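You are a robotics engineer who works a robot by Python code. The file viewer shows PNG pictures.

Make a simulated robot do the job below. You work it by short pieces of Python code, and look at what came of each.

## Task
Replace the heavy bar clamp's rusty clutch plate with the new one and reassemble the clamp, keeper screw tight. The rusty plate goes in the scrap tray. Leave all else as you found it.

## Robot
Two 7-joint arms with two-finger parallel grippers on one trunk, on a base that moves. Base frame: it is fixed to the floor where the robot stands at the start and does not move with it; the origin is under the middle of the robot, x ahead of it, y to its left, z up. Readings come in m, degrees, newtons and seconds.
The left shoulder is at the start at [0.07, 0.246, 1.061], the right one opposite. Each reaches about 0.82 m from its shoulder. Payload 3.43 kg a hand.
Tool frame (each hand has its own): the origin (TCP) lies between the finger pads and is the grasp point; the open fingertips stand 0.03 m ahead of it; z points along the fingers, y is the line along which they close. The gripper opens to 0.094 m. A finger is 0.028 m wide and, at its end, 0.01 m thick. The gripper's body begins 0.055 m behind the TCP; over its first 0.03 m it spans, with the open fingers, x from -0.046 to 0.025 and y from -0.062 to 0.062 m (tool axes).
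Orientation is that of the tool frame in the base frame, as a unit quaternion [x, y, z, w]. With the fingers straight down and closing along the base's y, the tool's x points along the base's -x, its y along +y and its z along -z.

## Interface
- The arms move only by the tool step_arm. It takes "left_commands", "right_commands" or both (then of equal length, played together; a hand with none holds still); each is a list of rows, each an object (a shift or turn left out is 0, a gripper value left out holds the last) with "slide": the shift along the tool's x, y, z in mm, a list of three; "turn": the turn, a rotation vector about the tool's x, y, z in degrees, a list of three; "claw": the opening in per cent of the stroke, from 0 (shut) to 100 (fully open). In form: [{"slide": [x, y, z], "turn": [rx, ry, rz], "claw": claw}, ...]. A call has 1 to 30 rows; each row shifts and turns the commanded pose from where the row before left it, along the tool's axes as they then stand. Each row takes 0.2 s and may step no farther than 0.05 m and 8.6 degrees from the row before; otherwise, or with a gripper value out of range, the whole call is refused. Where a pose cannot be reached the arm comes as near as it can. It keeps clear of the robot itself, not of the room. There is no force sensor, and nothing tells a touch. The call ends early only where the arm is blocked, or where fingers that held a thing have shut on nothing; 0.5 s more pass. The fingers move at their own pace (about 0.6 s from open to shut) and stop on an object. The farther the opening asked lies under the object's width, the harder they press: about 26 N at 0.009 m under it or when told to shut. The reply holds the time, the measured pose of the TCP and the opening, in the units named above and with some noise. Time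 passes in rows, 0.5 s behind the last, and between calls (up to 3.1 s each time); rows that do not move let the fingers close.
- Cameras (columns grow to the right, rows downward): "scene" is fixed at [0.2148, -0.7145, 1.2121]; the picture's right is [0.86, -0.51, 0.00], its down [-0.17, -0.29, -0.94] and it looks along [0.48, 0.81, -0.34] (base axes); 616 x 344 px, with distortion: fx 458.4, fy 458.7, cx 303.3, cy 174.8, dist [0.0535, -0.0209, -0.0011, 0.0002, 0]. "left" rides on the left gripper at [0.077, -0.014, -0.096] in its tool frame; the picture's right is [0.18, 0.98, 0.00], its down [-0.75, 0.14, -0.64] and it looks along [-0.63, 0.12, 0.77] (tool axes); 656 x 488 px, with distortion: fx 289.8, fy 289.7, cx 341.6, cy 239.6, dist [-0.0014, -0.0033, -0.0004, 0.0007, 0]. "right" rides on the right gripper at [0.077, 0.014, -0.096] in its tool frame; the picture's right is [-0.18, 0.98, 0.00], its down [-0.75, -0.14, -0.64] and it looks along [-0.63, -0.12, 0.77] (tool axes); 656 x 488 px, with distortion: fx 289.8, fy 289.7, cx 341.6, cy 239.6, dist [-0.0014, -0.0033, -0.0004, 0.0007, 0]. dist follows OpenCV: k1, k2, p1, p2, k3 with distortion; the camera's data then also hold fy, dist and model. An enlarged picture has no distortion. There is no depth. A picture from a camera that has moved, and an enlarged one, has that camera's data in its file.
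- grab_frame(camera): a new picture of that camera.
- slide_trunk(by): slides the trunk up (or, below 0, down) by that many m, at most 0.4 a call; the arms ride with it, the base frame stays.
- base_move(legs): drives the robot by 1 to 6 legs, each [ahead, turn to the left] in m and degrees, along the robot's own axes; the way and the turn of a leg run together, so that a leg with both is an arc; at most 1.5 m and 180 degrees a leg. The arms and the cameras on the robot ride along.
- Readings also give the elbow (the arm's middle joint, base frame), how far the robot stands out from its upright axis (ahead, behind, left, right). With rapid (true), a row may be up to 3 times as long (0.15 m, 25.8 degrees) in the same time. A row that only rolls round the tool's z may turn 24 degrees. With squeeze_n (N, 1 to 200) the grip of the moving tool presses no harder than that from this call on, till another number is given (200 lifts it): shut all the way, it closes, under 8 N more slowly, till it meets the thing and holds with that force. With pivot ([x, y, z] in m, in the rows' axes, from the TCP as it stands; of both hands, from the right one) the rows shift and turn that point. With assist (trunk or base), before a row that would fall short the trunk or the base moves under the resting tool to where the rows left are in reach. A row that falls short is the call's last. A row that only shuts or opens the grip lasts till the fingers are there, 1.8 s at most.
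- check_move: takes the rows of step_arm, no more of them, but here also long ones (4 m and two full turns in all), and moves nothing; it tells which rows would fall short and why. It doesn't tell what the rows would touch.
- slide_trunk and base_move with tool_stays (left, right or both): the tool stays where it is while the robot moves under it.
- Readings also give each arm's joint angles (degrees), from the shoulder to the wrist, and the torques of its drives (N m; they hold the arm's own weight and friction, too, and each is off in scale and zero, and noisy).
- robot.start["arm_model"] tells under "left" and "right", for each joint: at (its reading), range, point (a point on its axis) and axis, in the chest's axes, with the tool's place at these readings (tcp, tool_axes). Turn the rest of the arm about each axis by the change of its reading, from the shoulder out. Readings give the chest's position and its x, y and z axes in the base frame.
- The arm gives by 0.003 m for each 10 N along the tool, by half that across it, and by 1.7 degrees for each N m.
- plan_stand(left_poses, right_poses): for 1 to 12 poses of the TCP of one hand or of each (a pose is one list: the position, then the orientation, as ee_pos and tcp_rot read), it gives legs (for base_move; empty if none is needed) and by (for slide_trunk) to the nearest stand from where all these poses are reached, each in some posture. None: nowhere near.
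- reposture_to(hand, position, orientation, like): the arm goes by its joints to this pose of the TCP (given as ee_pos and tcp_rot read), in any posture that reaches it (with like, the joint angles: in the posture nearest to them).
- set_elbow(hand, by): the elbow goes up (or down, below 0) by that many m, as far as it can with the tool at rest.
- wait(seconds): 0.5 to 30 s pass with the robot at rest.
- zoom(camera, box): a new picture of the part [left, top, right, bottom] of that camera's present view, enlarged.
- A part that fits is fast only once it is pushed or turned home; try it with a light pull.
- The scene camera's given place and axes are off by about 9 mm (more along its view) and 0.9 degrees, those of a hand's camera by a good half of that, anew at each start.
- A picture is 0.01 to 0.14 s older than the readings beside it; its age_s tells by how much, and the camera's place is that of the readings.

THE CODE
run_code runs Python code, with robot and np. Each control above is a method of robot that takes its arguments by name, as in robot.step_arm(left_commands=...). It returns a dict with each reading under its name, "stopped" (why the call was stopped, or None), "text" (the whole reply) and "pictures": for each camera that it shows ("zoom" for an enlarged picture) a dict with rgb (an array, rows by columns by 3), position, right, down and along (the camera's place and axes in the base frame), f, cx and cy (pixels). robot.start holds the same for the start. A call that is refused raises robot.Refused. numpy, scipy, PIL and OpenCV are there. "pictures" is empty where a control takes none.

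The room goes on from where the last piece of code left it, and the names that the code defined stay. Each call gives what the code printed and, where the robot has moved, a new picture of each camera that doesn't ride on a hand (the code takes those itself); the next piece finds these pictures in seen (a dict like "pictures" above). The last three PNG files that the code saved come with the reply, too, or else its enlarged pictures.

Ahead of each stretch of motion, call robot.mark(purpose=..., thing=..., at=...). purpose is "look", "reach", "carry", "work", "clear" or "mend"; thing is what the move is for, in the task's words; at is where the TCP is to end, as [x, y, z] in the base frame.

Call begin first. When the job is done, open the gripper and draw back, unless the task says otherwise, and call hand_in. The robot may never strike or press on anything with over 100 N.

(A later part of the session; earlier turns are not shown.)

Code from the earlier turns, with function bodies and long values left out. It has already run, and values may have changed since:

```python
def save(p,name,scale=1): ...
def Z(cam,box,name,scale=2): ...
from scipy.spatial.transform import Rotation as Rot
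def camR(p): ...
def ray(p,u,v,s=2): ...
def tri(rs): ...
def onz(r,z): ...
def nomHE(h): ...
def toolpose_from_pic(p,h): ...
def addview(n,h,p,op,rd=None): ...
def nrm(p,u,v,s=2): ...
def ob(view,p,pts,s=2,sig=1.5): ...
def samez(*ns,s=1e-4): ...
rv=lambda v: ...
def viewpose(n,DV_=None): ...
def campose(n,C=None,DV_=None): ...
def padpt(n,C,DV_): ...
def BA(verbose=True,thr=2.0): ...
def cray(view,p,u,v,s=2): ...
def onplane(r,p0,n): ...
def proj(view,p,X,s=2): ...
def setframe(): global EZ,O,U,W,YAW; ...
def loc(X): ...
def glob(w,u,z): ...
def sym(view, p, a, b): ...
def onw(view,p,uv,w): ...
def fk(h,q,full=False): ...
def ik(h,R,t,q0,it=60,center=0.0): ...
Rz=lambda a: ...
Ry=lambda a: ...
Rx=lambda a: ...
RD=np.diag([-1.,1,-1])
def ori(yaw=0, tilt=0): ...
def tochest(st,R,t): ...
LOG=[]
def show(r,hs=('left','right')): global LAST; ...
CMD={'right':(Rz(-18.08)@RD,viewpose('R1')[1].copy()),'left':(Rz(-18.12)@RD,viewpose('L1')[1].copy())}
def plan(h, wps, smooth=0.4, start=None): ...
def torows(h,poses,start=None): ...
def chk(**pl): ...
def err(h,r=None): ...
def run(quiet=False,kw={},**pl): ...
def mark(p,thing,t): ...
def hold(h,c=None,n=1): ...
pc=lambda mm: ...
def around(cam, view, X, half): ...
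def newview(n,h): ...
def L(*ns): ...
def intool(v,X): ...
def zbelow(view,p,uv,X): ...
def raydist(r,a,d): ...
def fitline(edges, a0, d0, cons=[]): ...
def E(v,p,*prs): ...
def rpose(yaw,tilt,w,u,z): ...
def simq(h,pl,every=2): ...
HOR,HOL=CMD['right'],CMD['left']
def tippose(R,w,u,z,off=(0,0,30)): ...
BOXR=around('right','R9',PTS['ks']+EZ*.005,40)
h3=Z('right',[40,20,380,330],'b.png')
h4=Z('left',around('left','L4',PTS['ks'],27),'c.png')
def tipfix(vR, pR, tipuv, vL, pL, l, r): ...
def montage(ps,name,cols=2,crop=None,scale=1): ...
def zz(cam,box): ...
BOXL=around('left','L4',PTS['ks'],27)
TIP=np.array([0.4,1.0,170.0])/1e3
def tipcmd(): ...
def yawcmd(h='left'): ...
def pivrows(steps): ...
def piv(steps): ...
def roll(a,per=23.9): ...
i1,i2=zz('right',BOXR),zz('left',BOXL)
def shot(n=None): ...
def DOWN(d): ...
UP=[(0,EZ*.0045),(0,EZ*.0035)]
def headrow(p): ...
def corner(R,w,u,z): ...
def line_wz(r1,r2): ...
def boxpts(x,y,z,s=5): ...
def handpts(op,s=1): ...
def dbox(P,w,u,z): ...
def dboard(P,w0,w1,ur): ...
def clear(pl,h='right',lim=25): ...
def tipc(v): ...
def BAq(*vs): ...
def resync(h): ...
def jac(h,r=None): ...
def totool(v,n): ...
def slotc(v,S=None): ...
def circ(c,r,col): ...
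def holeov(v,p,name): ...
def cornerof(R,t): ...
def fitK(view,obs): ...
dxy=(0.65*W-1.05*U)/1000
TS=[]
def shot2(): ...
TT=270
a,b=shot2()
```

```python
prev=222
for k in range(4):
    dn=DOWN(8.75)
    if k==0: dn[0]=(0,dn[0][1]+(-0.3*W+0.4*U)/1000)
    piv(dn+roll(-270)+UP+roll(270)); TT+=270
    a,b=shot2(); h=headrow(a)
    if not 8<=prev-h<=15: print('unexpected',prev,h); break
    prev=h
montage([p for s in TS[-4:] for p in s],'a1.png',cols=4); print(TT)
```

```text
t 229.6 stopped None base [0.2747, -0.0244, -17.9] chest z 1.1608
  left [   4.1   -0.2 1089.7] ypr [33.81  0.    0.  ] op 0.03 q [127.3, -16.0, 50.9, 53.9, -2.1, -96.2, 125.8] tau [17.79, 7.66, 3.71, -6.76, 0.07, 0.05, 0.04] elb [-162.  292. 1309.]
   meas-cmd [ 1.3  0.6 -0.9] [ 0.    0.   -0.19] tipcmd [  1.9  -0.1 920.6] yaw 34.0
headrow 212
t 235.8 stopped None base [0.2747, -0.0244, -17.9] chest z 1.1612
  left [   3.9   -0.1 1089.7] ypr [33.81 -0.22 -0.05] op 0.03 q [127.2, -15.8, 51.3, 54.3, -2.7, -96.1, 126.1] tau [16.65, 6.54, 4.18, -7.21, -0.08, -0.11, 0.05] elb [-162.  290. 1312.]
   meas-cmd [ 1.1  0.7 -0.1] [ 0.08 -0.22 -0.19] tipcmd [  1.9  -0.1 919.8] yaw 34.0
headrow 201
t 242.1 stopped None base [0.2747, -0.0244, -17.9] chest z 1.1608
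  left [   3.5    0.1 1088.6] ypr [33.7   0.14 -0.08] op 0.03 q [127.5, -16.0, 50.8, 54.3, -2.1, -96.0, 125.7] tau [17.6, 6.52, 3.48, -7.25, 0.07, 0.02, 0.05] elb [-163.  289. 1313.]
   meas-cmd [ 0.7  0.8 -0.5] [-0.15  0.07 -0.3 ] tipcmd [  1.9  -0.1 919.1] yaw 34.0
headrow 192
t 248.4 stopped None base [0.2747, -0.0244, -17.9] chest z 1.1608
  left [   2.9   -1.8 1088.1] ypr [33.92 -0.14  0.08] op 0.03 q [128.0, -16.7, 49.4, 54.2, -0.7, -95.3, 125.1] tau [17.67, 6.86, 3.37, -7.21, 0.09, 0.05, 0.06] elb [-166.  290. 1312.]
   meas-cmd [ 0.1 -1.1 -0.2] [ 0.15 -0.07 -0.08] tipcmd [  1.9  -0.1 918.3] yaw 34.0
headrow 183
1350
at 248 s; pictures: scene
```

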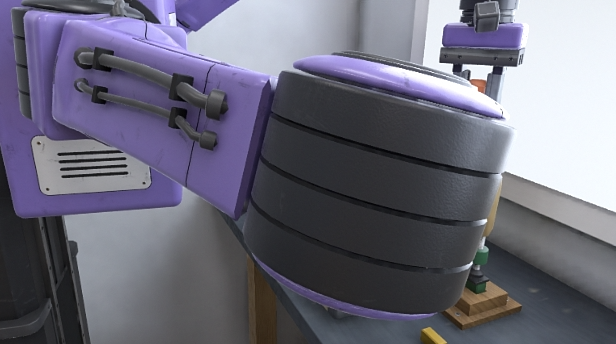

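```python
montage([s[0] for s in TS[-4:]],'b1.png',cols=2)
montage([s[1] for s in TS[-4:]],'b2.png',cols=2)
print(len(LOG))
for l in LOG:
    if isinstance(l,dict) and 'cmd' in l:
        ks=[k for k in l if 'torq' in k and 'left' in k]
        tk=[k for k in l if 'time' in k]
        print([l[k] for k in tk], [np.round(l[k],2) for k in ks])
```

```text
102
[] [array([16.17,  3.01,  3.68, -7.12,  0.01, -0.04,  0.01])]
[] [array([16.28,  2.45,  3.54, -7.15,  0.03, -0.06,  0.02])]
[] [array([16.3 ,  2.67,  3.67, -7.05,  0.01, -0.06,  0.01])]
[] [array([16.42,  2.4 ,  3.51, -6.91,  0.01, -0.02,  0.01])]
[] [array([16.1 ,  2.13,  3.64, -7.13,  0.02, -0.05,  0.02])]
[] [array([16.27,  2.71,  3.68, -7.02,  0.03, -0.04,  0.03])]
[] [array([16.32,  2.15,  3.68, -7.39,  0.05, -0.13,  0.04])]
[] [array([16.14,  2.31,  3.51, -7.  , -0.01, -0.05,  0.02])]
[] [array([16.34,  2.63,  3.65, -6.98,  0.03, -0.06,  0.01])]
[] [array([12.62,  9.66,  2.78, -7.39, -0.05,  0.04, -0.01])]
[] [array([13.15,  9.51,  2.46, -6.93, -0.07,  0.05, -0.04])]
[] [array([13.98,  8.49,  2.79, -6.82, -0.07, -0.17, -0.28])]
[] [array([13.53,  9.6 ,  2.85, -7.46,  0.05, -0.01,  0.06])]
[] [array([17.98,  4.32,  6.91, -2.86, -0.09, -0.09, -0.01])]
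[] [array([18.17,  3.41,  6.64, -3.13, -0.04, -0.02,  0.02])]
[] [array([18.11,  2.75,  6.51, -2.29,  0.17,  0.26,  0.05])]
[] [array([16.8 ,  3.2 ,  5.39, -2.94,  0.2 ,  0.08,  0.05])]
[] [array([14.72,  6.  ,  2.74, -5.72,  0.07, -0.22,  0.03])]
[] [array([19.49,  1.82,  7.11,  1.17,  0.05, -0.13,  0.02])]
[] [array([14.99,  6.09,  2.68, -5.97, -0.03,  0.08,  0.06])]
[] [array([17.21,  6.55,  3.89, -7.12,  0.11, -0.1 ,  0.  ])]
[] [array([17.28,  6.69,  3.99, -7.32,  0.05, -0.11,  0.02])]
[] [array([17.49,  6.81,  4.12, -7.19,  0.1 , -0.1 , -0.01])]
[] [array([17.74,  6.41,  4.31, -6.95,  0.03, -0.11, -0.02])]
[] [array([17.88,  7.32,  4.37, -6.95,  0.09, -0.11, -0.01])]
[] [array([16.8 ,  6.3 ,  4.49, -6.82,  0.06, -0.11, -0.02])]
[] [array([16.19,  0.35,  6.18, -5.  ,  0.01,  0.  ,  0.  ])]
[] [array([16.54, -0.17,  6.07, -4.72, -0.01, -0.02, -0.01])]
[] [array([16.63,  0.13,  6.04, -4.84,  0.01, -0.03,  0.01])]
[] [array([16.54, -0.02,  5.96, -4.95,  0.  , -0.02,  0.01])]
[] [array([16.74, -0.2 ,  6.2 , -4.75,  0.02, -0.02,  0.01])]
[] [array([16.75,  0.01,  6.12, -4.78,  0.01, -0.03,  0.03])]
[] [array([16.68, -0.07,  6.17, -4.63,  0.  , -0.04,  0.01])]
[] [array([16.65, -0.02,  6.14, -4.66,  0.02, -0.04,  0.02])]
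[] [array([16.7 , -0.02,  6.13, -4.77,  0.01, -0.05,  0.  ])]
[] [array([16.65, -0.04,  6.11, -4.67,  0.01, -0.03,  0.04])]
[] [array([16.69,  0.04,  6.1 , -4.71,  0.03, -0.03,  0.02])]
[] [array([16.6 ,  0.24,  6.21, -4.73,  0.01, -0.04,  0.01])]
[] [array([16.78, -0.28,  6.04, -4.55, -0.06, -0.03,  0.01])]
[] [array([16.84,  0.  ,  6.13, -4.89,  0.  , -0.05,  0.02])]
[] [array([16.74, -0.31,  6.21, -4.58,  0.01, -0.03,  0.01])]
[] [array([16.73,  0.21,  6.13, -4.55,  0.03, -0.04,  0.02])]
[] [array([16.61, -0.02,  6.16, -4.57,  0.  , -0.03,  0.05])]
[] [array([16.61,  0.33,  6.25, -4.68,  0.  , -0.04,  0.  ])]
[] [array([16.74, -0.52,  6.07, -4.62, -0.02, -0.02,  0.02])]
[] [array([16.78,  0.  ,  6.19, -4.69,  0.  , -0.05,  0.03])]
[] [array([16.78, -0.28,  6.17, -4.83,  0.03, -0.03,  0.02])]
[] [array([16.64, -0.1 ,  6.21, -4.73,  0.03, -0.04,  0.03])]
[] [array([16.66, -0.02,  6.14, -4.77,  0.  , -0.05,  0.02])]
[] [array([16.67,  0.11,  6.15, -4.62,  0.01, -0.05,  0.02])]
[] [array([16.7 , -0.19,  6.16, -4.61,  0.  , -0.05,  0.01])]
[] [array([16.77, -0.12,  6.07, -4.69,  0.01, -0.03,  0.02])]
[] [array([16.7 , -0.01,  6.14, -4.68,  0.03, -0.01,  0.02])]
[] [array([16.72,  0.05,  6.06, -4.71, -0.01, -0.03,  0.01])]
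[] [array([16.63, -0.23,  6.08, -4.67,  0.02, -0.04,  0.03])]
[] [array([16.66, -0.05,  6.11, -4.7 ,  0.02, -0.06,  0.  ])]
[] [array([16.85, -0.38,  6.14, -4.73,  0.01, -0.01,  0.01])]
[] [array([16.55,  0.14,  6.1 , -4.61,  0.01, -0.04,  0.01])]
[] [array([16.6 ,  0.28,  6.19, -4.45, -0.03, -0.01,  0.04])]
[] [array([16.63, -0.28,  5.98, -4.69,  0.01, -0.03,  0.01])]
[] [array([17.14, -0.46,  6.01, -4.88,  0.  , -0.06,  0.03])]
[] [array([16.55,  0.  ,  6.01, -4.7 ,  0.02, -0.04,  0.02])]
[] [array([16.7 , -0.08,  6.13, -4.67,  0.02, -0.03, -0.01])]
[] [array([16.5 , -0.04,  6.1 , -4.7 ,  0.  , -0.04,  0.04])]
[] [array([16.72, -0.07,  6.04, -4.74,  0.03, -0.02,  0.02])]
[] [array([16.74, -0.09,  6.06, -4.81,  0.03, -0.05,  0.03])]
[] [array([17.01, -0.62,  6.12, -4.95,  0.04, -0.05,  0.05])]
[] [array([16.56,  0.13,  6.21, -4.53, -0.05,  0.  ,  0.01])]
[] [array([16.7 , -0.35,  6.05, -4.68,  0.  , -0.02,  0.02])]
[] [array([16.6 , -0.16,  6.2 , -4.6 ,  0.01, -0.04,  0.02])]
[] [array([16.71, -0.05,  6.08, -4.73,  0.01, -0.04,  0.02])]
[] [array([17.1 , -0.32,  6.05, -4.85,  0.  ,  0.  ,  0.02])]
[] [array([16.6 , -0.41,  6.06, -4.83,  0.01, -0.06,  0.01])]
[] [array([16.78, -0.1 ,  6.1 , -4.75,  0.01, -0.04, -0.01])]
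[] [array([16.74, -0.02,  6.07, -4.8 ,  0.02, -0.03,  0.02])]
[] [array([16.48,  0.47,  6.08, -4.62,  0.01, -0.03,  0.03])]
[] [array([16.64, -0.1 ,  6.03, -4.66,  0.  , -0.02,  0.02])]
[] [array([16.67, -0.03,  5.97, -4.79,  0.02, -0.04,  0.02])]
[] [array([16.56,  0.22,  6.02, -4.8 ,  0.01, -0.07,  0.01])]
[] [array([16.6 ,  0.15,  6.06, -4.7 ,  0.02, -0.04,  0.02])]
[] [array([16.66, -0.38,  5.95, -4.92,  0.06, -0.08,  0.04])]
[] [array([16.54,  0.37,  6.14, -4.66, -0.02,  0.  , -0.01])]
[] [array([16.83, -0.09,  5.97, -4.77,  0.02, -0.04,  0.02])]
[] [array([16.76, -0.41,  6.09, -4.67, -0.04, -0.01, -0.01])]
[] [array([16.6 , -0.03,  6.07, -4.74,  0.01, -0.04,  0.01])]
[] [array([16.72,  0.02,  6.04, -4.72,  0.01, -0.04,  0.03])]
[] [array([16.57,  0.03,  6.06, -4.79,  0.03, -0.02,  0.01])]
[] [array([16.64,  0.01,  6.03, -4.68,  0.06, -0.04,  0.02])]
[] [array([16.61,  0.35,  6.  , -4.67,  0.  , -0.04,  0.04])]
[] [array([16.66, -0.12,  6.09, -4.74,  0.02, -0.03,  0.02])]
[] [array([16.66, -0.05,  5.97, -4.7 ,  0.01, -0.06,  0.04])]
[] [array([16.79, -0.12,  6.11, -4.76,  0.02, -0.03,  0.02])]
[] [array([16.88,  6.45,  3.93, -6.42, -0.08,  0.05, -0.01])]
[] [array([15.79,  6.9 ,  3.49, -5.89, -0.18, -0.01, -0.02])]
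[] [array([16.98,  1.75,  6.09,  1.29, -0.24, -0.23, -0.03])]
[] [array([17.72,  7.39,  3.67, -6.56,  0.08,  0.04,  0.04])]
[] [array([17.79,  7.66,  3.71, -6.76,  0.07,  0.05,  0.04])]
[] [array([16.65,  6.54,  4.18, -7.21, -0.08, -0.11,  0.05])]
[] [array([17.6 ,  6.52,  3.48, -7.25,  0.07,  0.02,  0.05])]
[] [array([17.67,  6.86,  3.37, -7.21,  0.09,  0.05,  0.06])]
at 248 s; pictures: b1.png, b2.png
```

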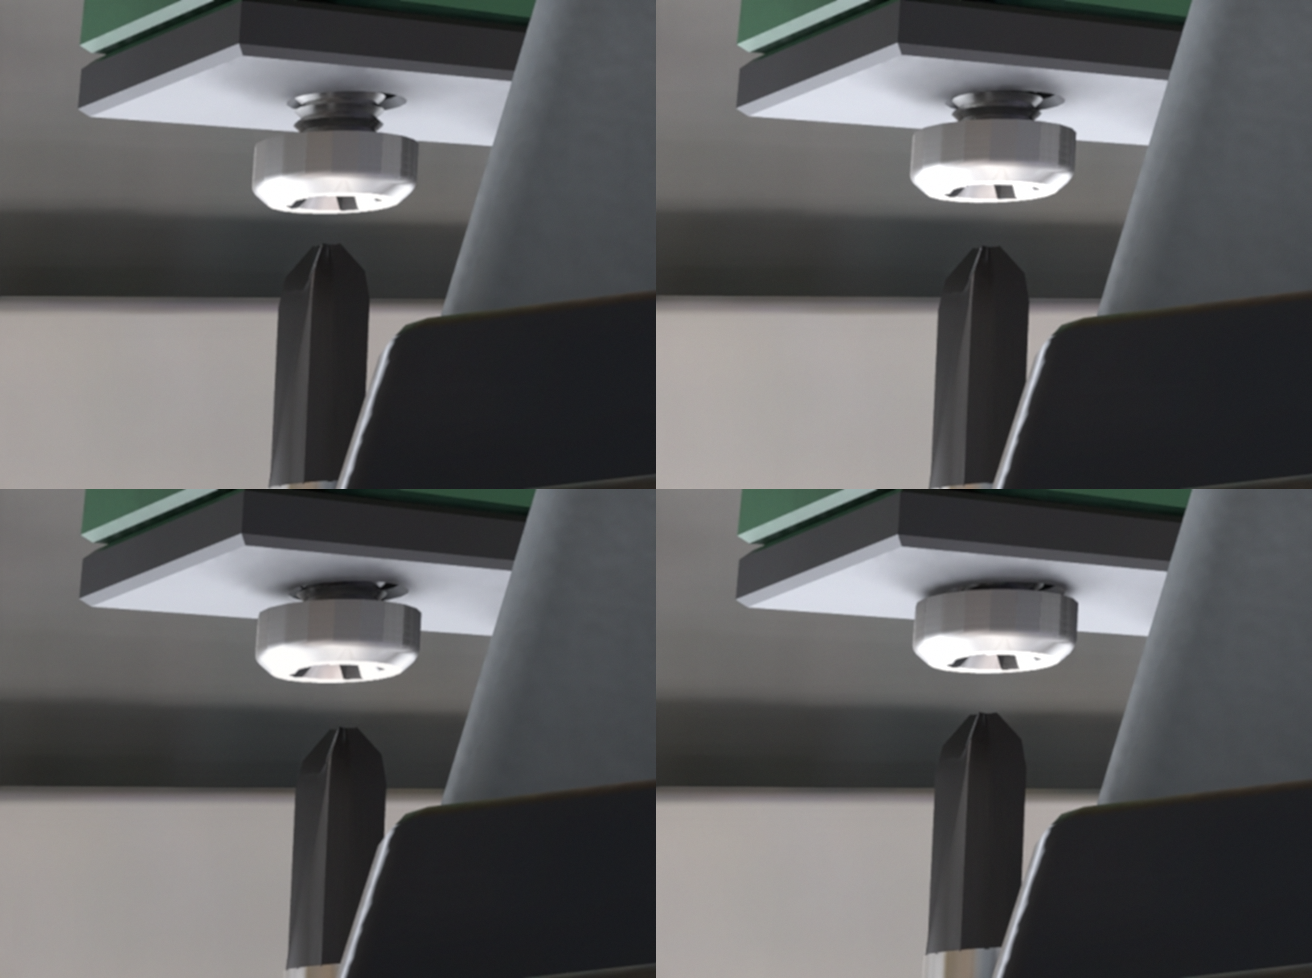

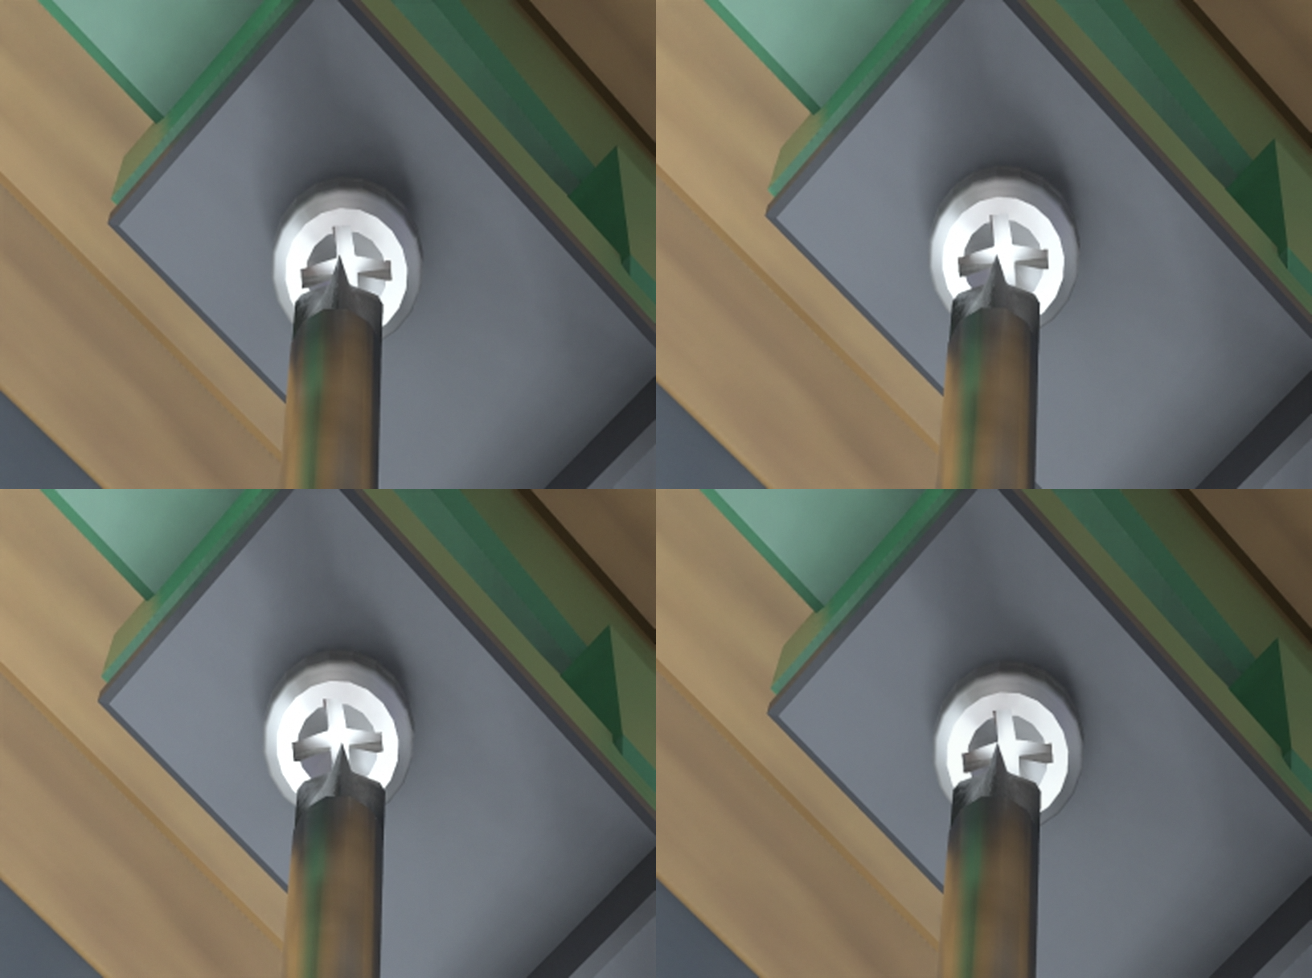

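```python
piv(DOWN(8.65)+roll(-270)+UP+roll(270)); TT+=270
a,b=shot2(); montage([a,b],'a1.png')
montage([h3,h4,i1,i2],'a2.png')
```

```text
t 254.8 stopped None base [0.2747, -0.0244, -17.9] chest z 1.1606
  left [   3.2   -0.4 1087.3] ypr [33.92 -0.08 -0.14] op 0.03 q [128.6, -16.9, 48.5, 54.7, 0.0, -94.4, 124.3] tau [17.38, 6.85, 3.27, -7.28, 0.08, -0.08, 0.04] elb [-169.  288. 1314.]
   meas-cmd [ 0.5  0.4 -0.4] [-0.07 -0.15 -0.08] tipcmd [  1.9  -0.1 917.7] yaw 34.0
headrow 170
at 255 s; pictures: scene, a1.png, a2.png
```

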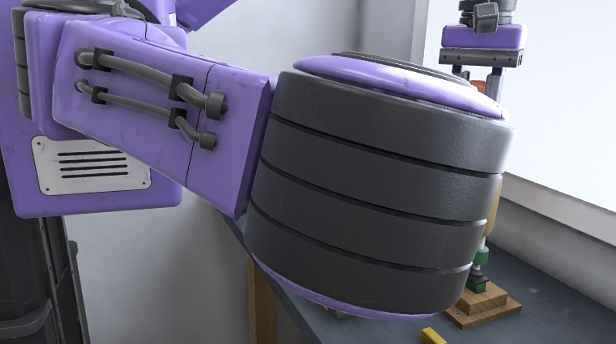

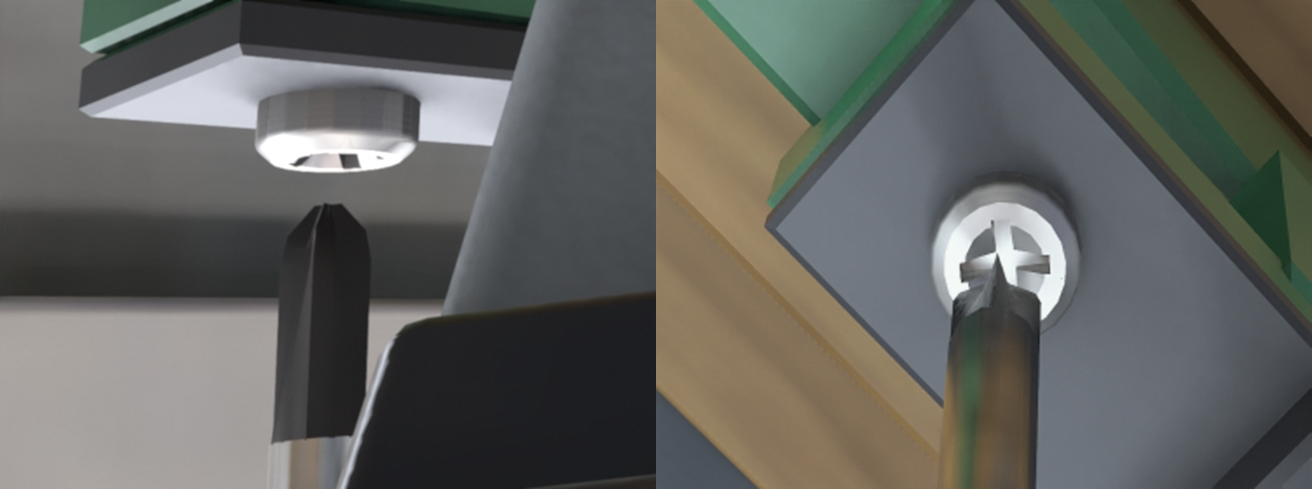

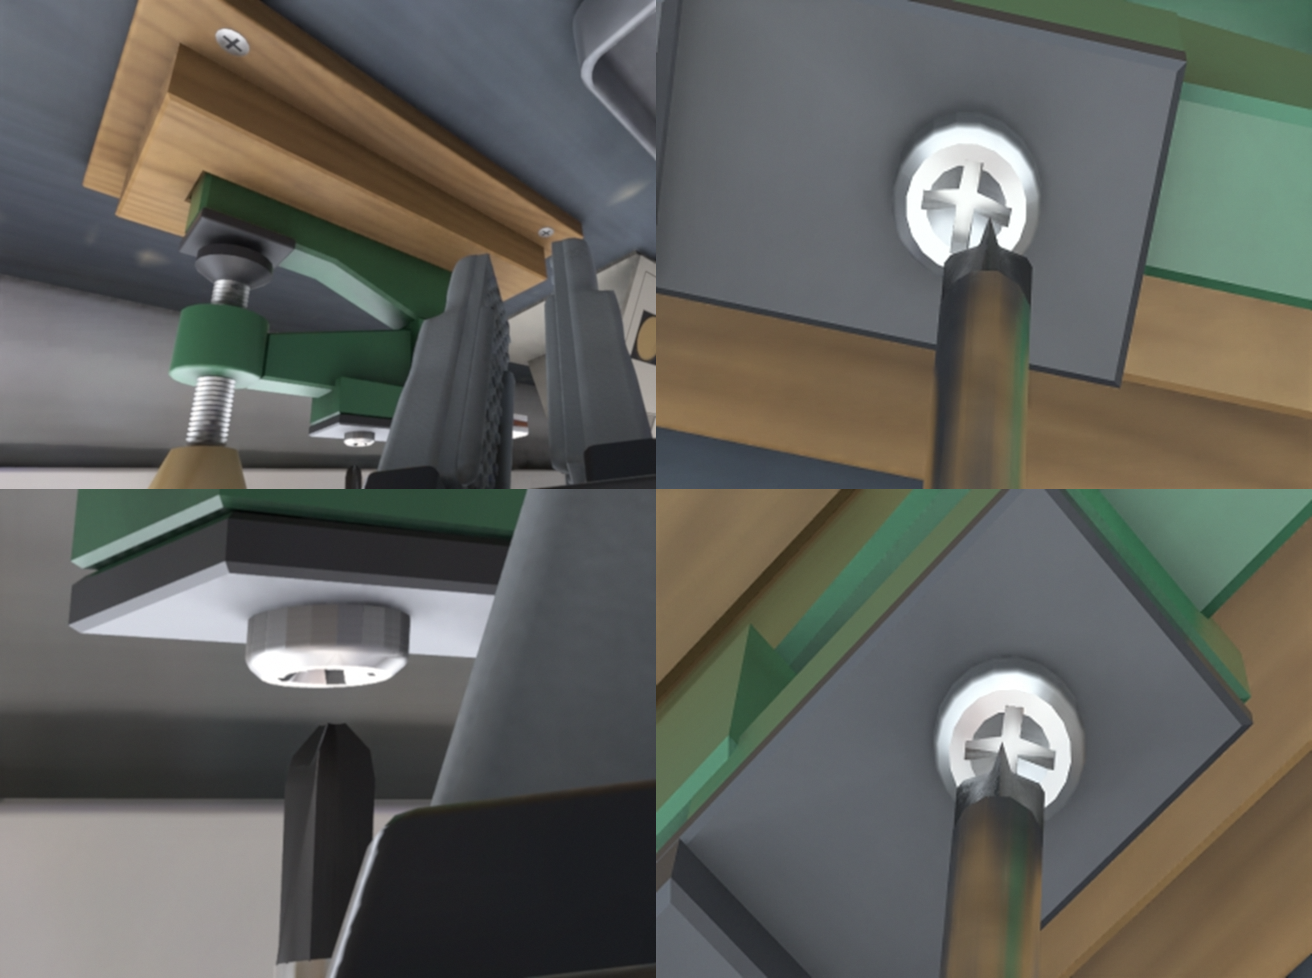

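```python
dn=DOWN(9.3); dn[0]=(0,dn[0][1]+(0.2*W-0.2*U)/1000)
piv(dn+roll(-180)); TT+=180
a,b=shot2(); montage([a,b],'a1.png')
```

```text
t 257.4 stopped None base [0.2747, -0.0244, -17.9] chest z 1.1604
  left [   2.1    1.  1080.6] ypr [-145.83   -0.19    0.31] op 0.03 q [106.9, -7.0, 84.9, 56.3, -34.4, -113.9, -33.2] tau [15.53, 3.31, 5.69, -1.46, -0.24, -0.26, -0.04] elb [-111.  317. 1242.]
   meas-cmd [0.9 0.7 2.2] [-0.36 -0.01  0.17] tipcmd [  2.1  -0.3 908.4] yaw -146.0
headrow 155
at 257 s; pictures: scene, a1.png
```

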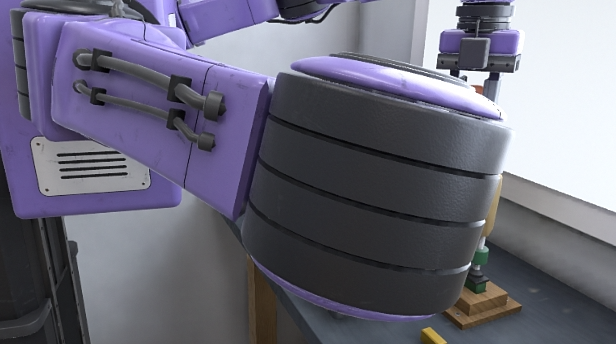

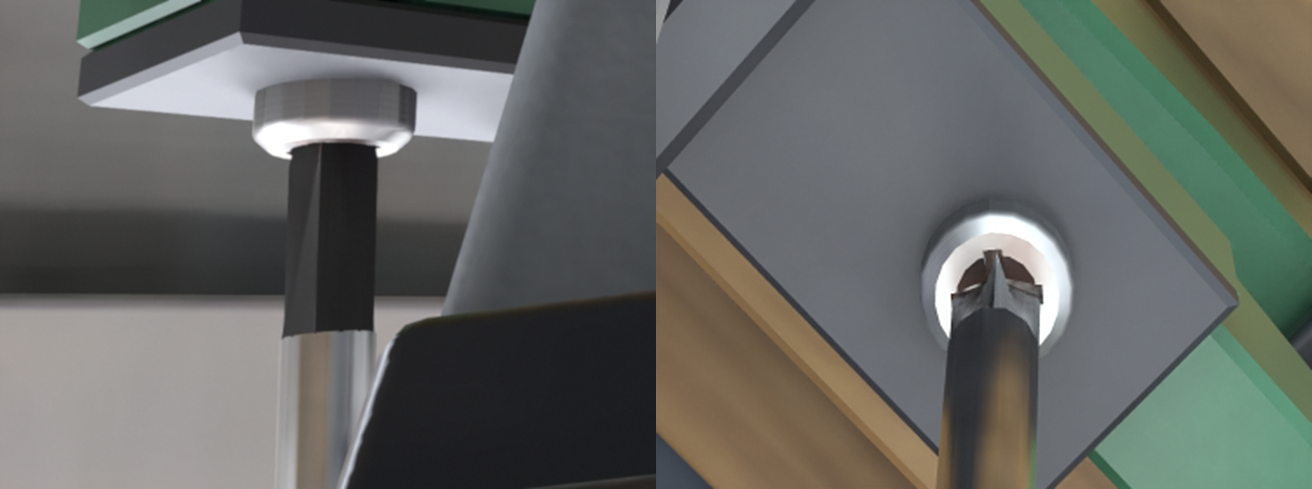

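```python
def tq7():
    l=LOG[-1]; k=[k for k in l if 'torq' in k and 'left' in k][0]; return l[k][6]
for k in range(3):
    piv(roll(-23)); TT+=23
    a,b=shot2()
    if abs(tq7())>0.10: break
montage([a,b],'a1.png'); print(TT)
```

```text
t 258.2 stopped None base [0.2747, -0.0244, -17.9] chest z 1.1617
  left [   2.8    1.2 1081.2] ypr [-168.35   -0.12    0.11] op 0.0303 q [103.6, -7.2, 90.0, 55.8, -37.7, -118.2, -52.9] tau [16.78, 2.89, 6.36, -0.85, -0.38, -0.29, -0.23] elb [-109.  313. 1229.]
   meas-cmd [1.3 0.6 2.8] [-0.13  0.1   0.65] tipcmd [  2.1  -0.3 908.4] yaw -169.0
headrow 155
1823
at 258 s; pictures: scene, a1.png
```

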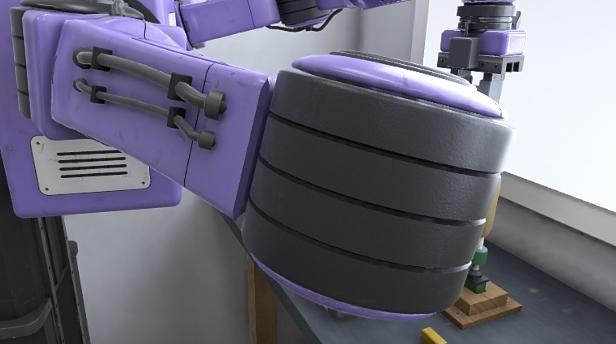

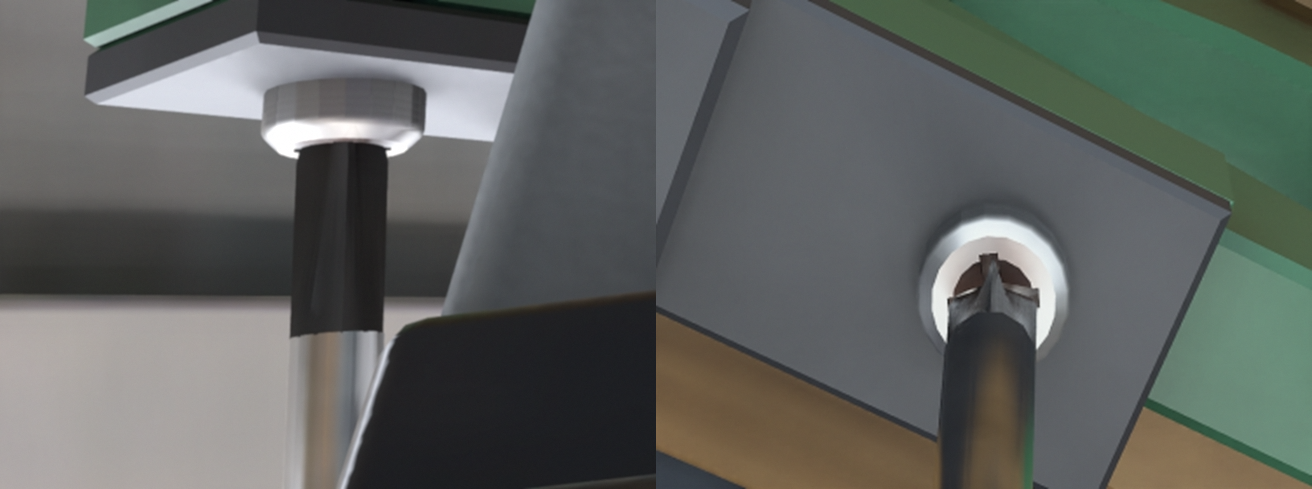

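```python
B0=zz('left',[290,60,400,300])
piv([(0,-EZ*0.001)]+roll(-10)); TT+=10
a,b=shot2(); B1=zz('left',[290,60,400,300])
montage([TS[-2][0],TS[-2][1],a,b],'a1.png'); montage([B0,B1],'a2.png')
```

```text
t 259.2 stopped None base [0.2747, -0.0244, -17.9] chest z 1.1618
  left [   0.5    1.4 1080.8] ypr [-178.2     0.36    0.33] op 0.0303 q [102.8, -6.7, 91.3, 56.9, -39.2, -118.7, -61.8] tau [14.56, 2.03, 5.24, -0.14, -0.22, -0.43, -0.35] elb [-104.  318. 1226.]
   meas-cmd [-1.1  0.8  3.4] [-0.32 -0.36  0.8 ] tipcmd [  2.1  -0.3 907.4] yaw -179.0
headrow 154
at 259 s; pictures: scene, a1.png, a2.png
```

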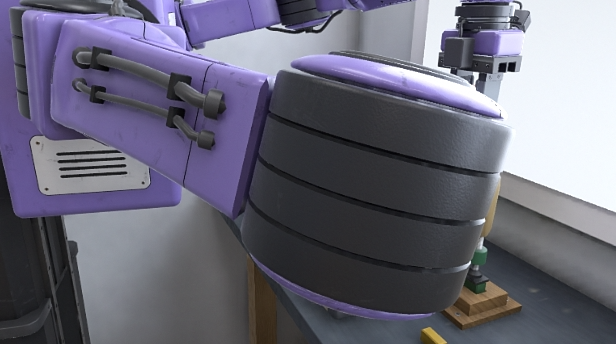

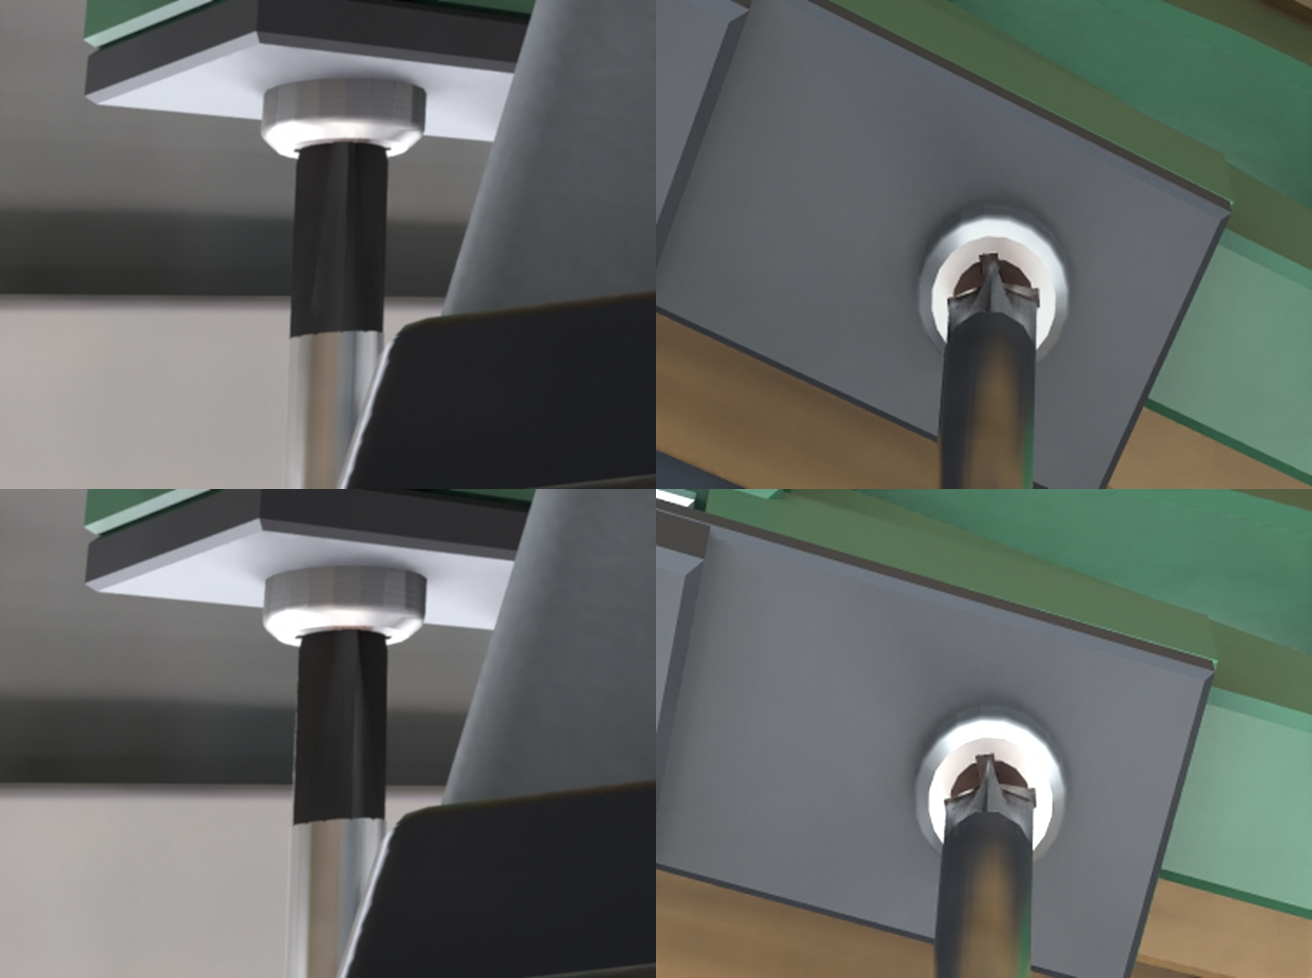

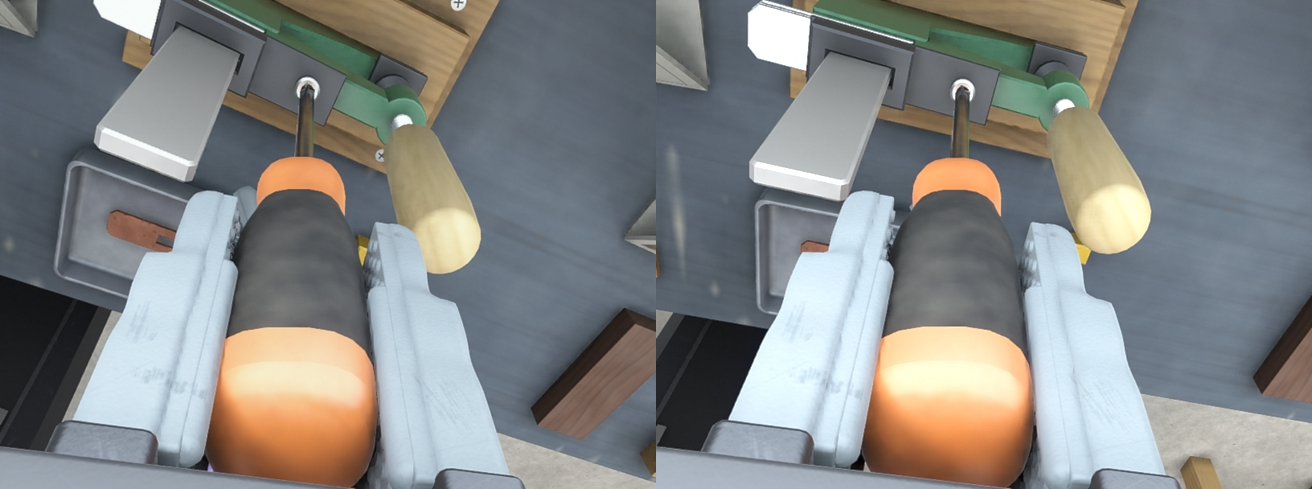

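```python
ims=[]
for k in range(2):
    piv(roll(-8)); TT+=8
    a,b=shot2(); ims+=[a,b]
    if abs(tq7())>0.6: break
montage(ims,'a1.png')
```

```text
t 260.2 stopped None base [0.2747, -0.0244, -17.9] chest z 1.1618
  left [   2.3    1.3 1079.6] ypr [173.98  -0.1    0.13] op 0.0303 q [102.1, -7.2, 92.4, 55.8, -39.4, -120.0, -69.4] tau [15.23, 1.44, 4.66, -0.47, -0.17, -0.5, -0.42] elb [-108.  315. 1223.]
   meas-cmd [0.5 0.6 2.2] [-0.11  0.12  0.98] tipcmd [  2.1  -0.3 907.4] yaw 173.0
headrow 151
t 261.0 stopped None base [0.2747, -0.0244, -17.9] chest z 1.1615
  left [   3.1    1.7 1079.7] ypr [166.12   0.1    0.56] op 0.0303 q [100.4, -6.8, 95.0, 56.4, -41.2, -121.8, -75.8] tau [14.65, 1.77, 5.34, 0.35, -0.22, -0.47, -0.53] elb [-104.  317. 1217.]
   meas-cmd [1.1 1.  2.3] [-0.57  0.04  1.12] tipcmd [  2.1  -0.3 907.4] yaw 165.0
headrow 153
at 261 s; pictures: scene, a1.png
```

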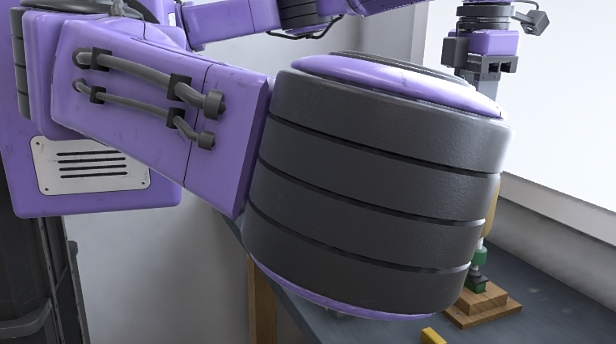

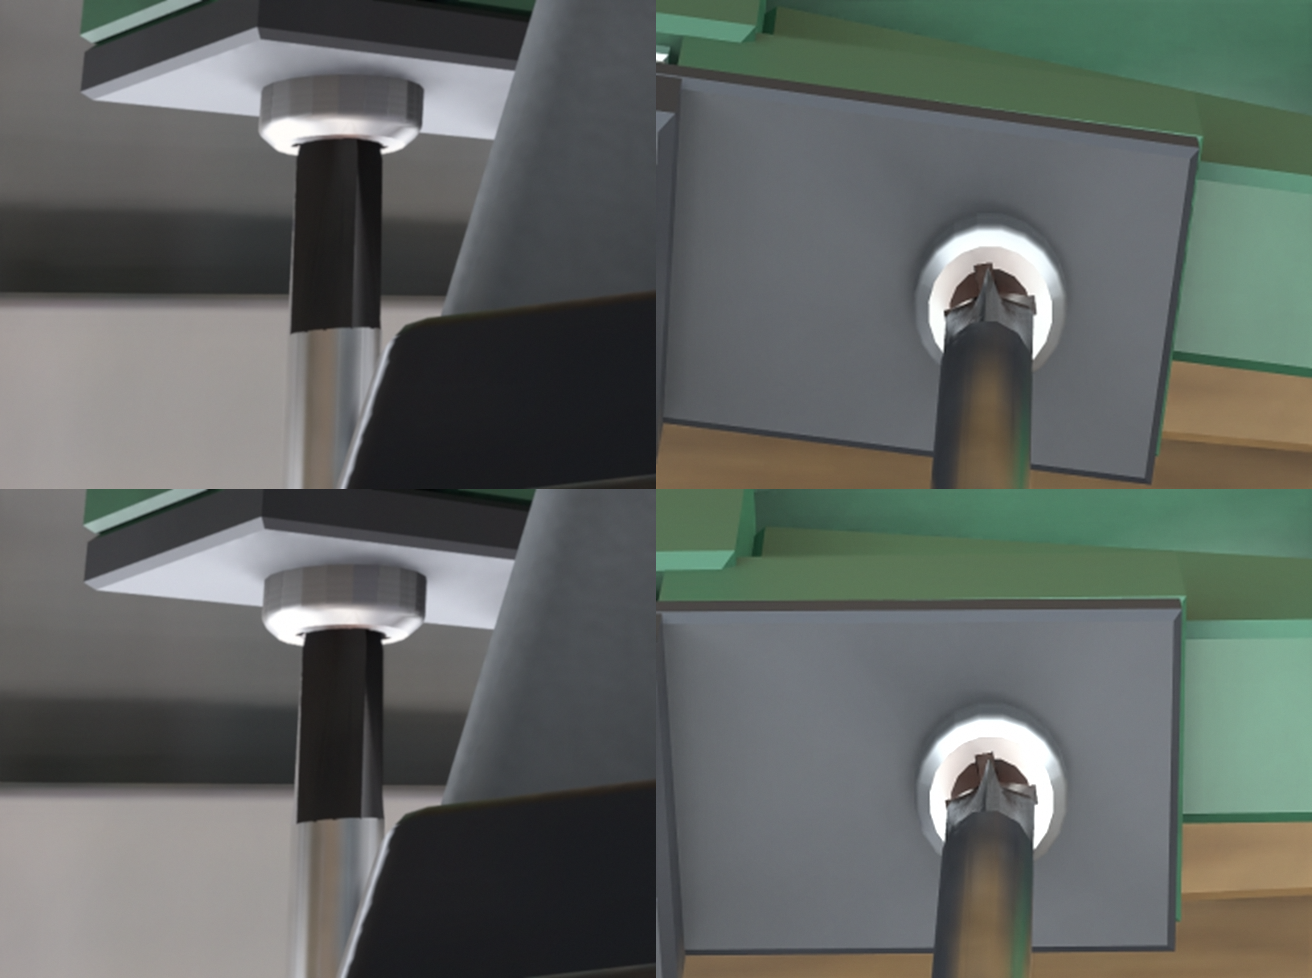

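```python
LL=[l for l in LOG if isinstance(l,dict) and 'cmd' in l]
print([k for k in LL[10].keys()])
def yawof(R): return Rot.from_matrix(Rz(-YAW)@R@RD.T).as_euler('ZYX',degrees=True)[0]
for i in list(range(8,20))+list(range(len(LL)-6,len(LL))):
    l=LL[i]; c=l['cmd']['left']
    q=[l[k] for k in l if 'left' in k and 'angles' in k][0]; tq=[l[k] for k in l if 'left' in k and 'torq' in k][0]
    Rm=Rot.from_quat([l[k] for k in l if 'left' in k and 'rot' in k][0]).as_matrix()
    print(i, round(yawof(c[0]),1), round(yawof(Rm),2), loc(c[1]+c[0]@TIP).round(1), q[6], tq[6])
```

```text
['stopped', 'text', 't', 'left_ee_pos', 'left_tcp_rot', 'left_opening', 'left_joint angles', 'left_joint torques', 'left_elbow', 'right_ee_pos', 'right_tcp_rot', 'right_opening', 'right_joint angles', 'right_joint torques', 'right_elbow', "left joints allow a turn about the tool's z of", 'trunk travel left (down, up)', 'robot x, y, heading', 'stands out', 'chest position', 'chest axes', 'cmd']
8 -11.9 -11.92 [  73.1  198.9 1004.4] 61.3 0.01
9 -5.0 -4.87 [ -70.3   21.  1020. ] 90.3 -0.01
10 -5.0 -5.1 [-70.3  21.  928.5] 83.8 -0.04
11 -5.0 -4.52 [-70.3  21.  928.5] 84.8 -0.28
12 -5.0 -5.21 [-70.3  21.  928.5] 84.2 0.06
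13 -180.0 -179.92 [  1.  -1. 921.] -69.8 -0.01
14 -180.0 -179.81 [  1.  -1. 921.] -69.8 0.02
15 171.0 171.21 [  0.8   0.5 910.2] -78.0 0.05
16 -159.0 -159.26 [  1.3   0.8 908.7] -52.0 0.05
17 36.0 36.39 [  1.3   0.8 908.7] 125.8 0.03
18 126.0 126.01 [  1.3   0.8 916.7] -110.1 0.02
19 36.0 36.17 [  1.5   0.5 909.2] 127.2 0.06
100 34.0 33.92 [  1.9  -0.1 917.7] 124.3 0.04
101 -146.0 -145.83 [  2.1  -0.3 908.4] -33.2 -0.04
102 -169.0 -168.35 [  2.1  -0.3 908.4] -52.9 -0.23
103 -179.0 -178.2 [  2.1  -0.3 907.4] -61.8 -0.35
104 173.0 173.98 [  2.1  -0.3 907.4] -69.4 -0.42
105 165.0 166.12 [  2.1  -0.3 907.4] -75.8 -0.53
at 261 s; pictures: none, as the robot has not moved
```

```python
mark('clear','keeper screw',CMD['left'][1]+EZ*0.02)
piv(roll(6)+[(0,EZ*0.003),(0,EZ*0.006),(0,EZ*0.011)])
a,b=shot2(); montage([a,b],'a1.png')
C1=Z('right',[120,130,420,355],'a2.png')
print(HOL, loc(HOR[1]), yawcmd())
```

```text
t 262.3 stopped None base [0.2747, -0.0244, -17.9] chest z 1.1611
  left [   4.3    1.9 1096.5] ypr [171.09   0.02   0.11] op 0.0299 q [103.6, -7.5, 93.5, 54.8, -37.4, -122.7, -71.0] tau [19.14, 1.88, 7.17, -1.2, 0.07, -0.11, -0.01] elb [-112.  312. 1228.]
   meas-cmd [ 2.5  1.2 -0.9] [-0.11  0.    0.09] tipcmd [  2.1  -0.3 927.4] yaw 171.0
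headrow 160
a2.png 2.16 times; it has an f, cx and cy of its own 626.7 484.0 237.8
(array([[-0.9807,  0.1954,  0.    ],
       [ 0.1954,  0.9807,  0.    ],
       [ 0.    ,  0.    , -1.    ]]), array([ 0.6691, -0.2598,  1.0985])) [ -71.6    1.6 1050.9] 171.0
at 262 s; pictures: scene, a1.png, a2.png
```

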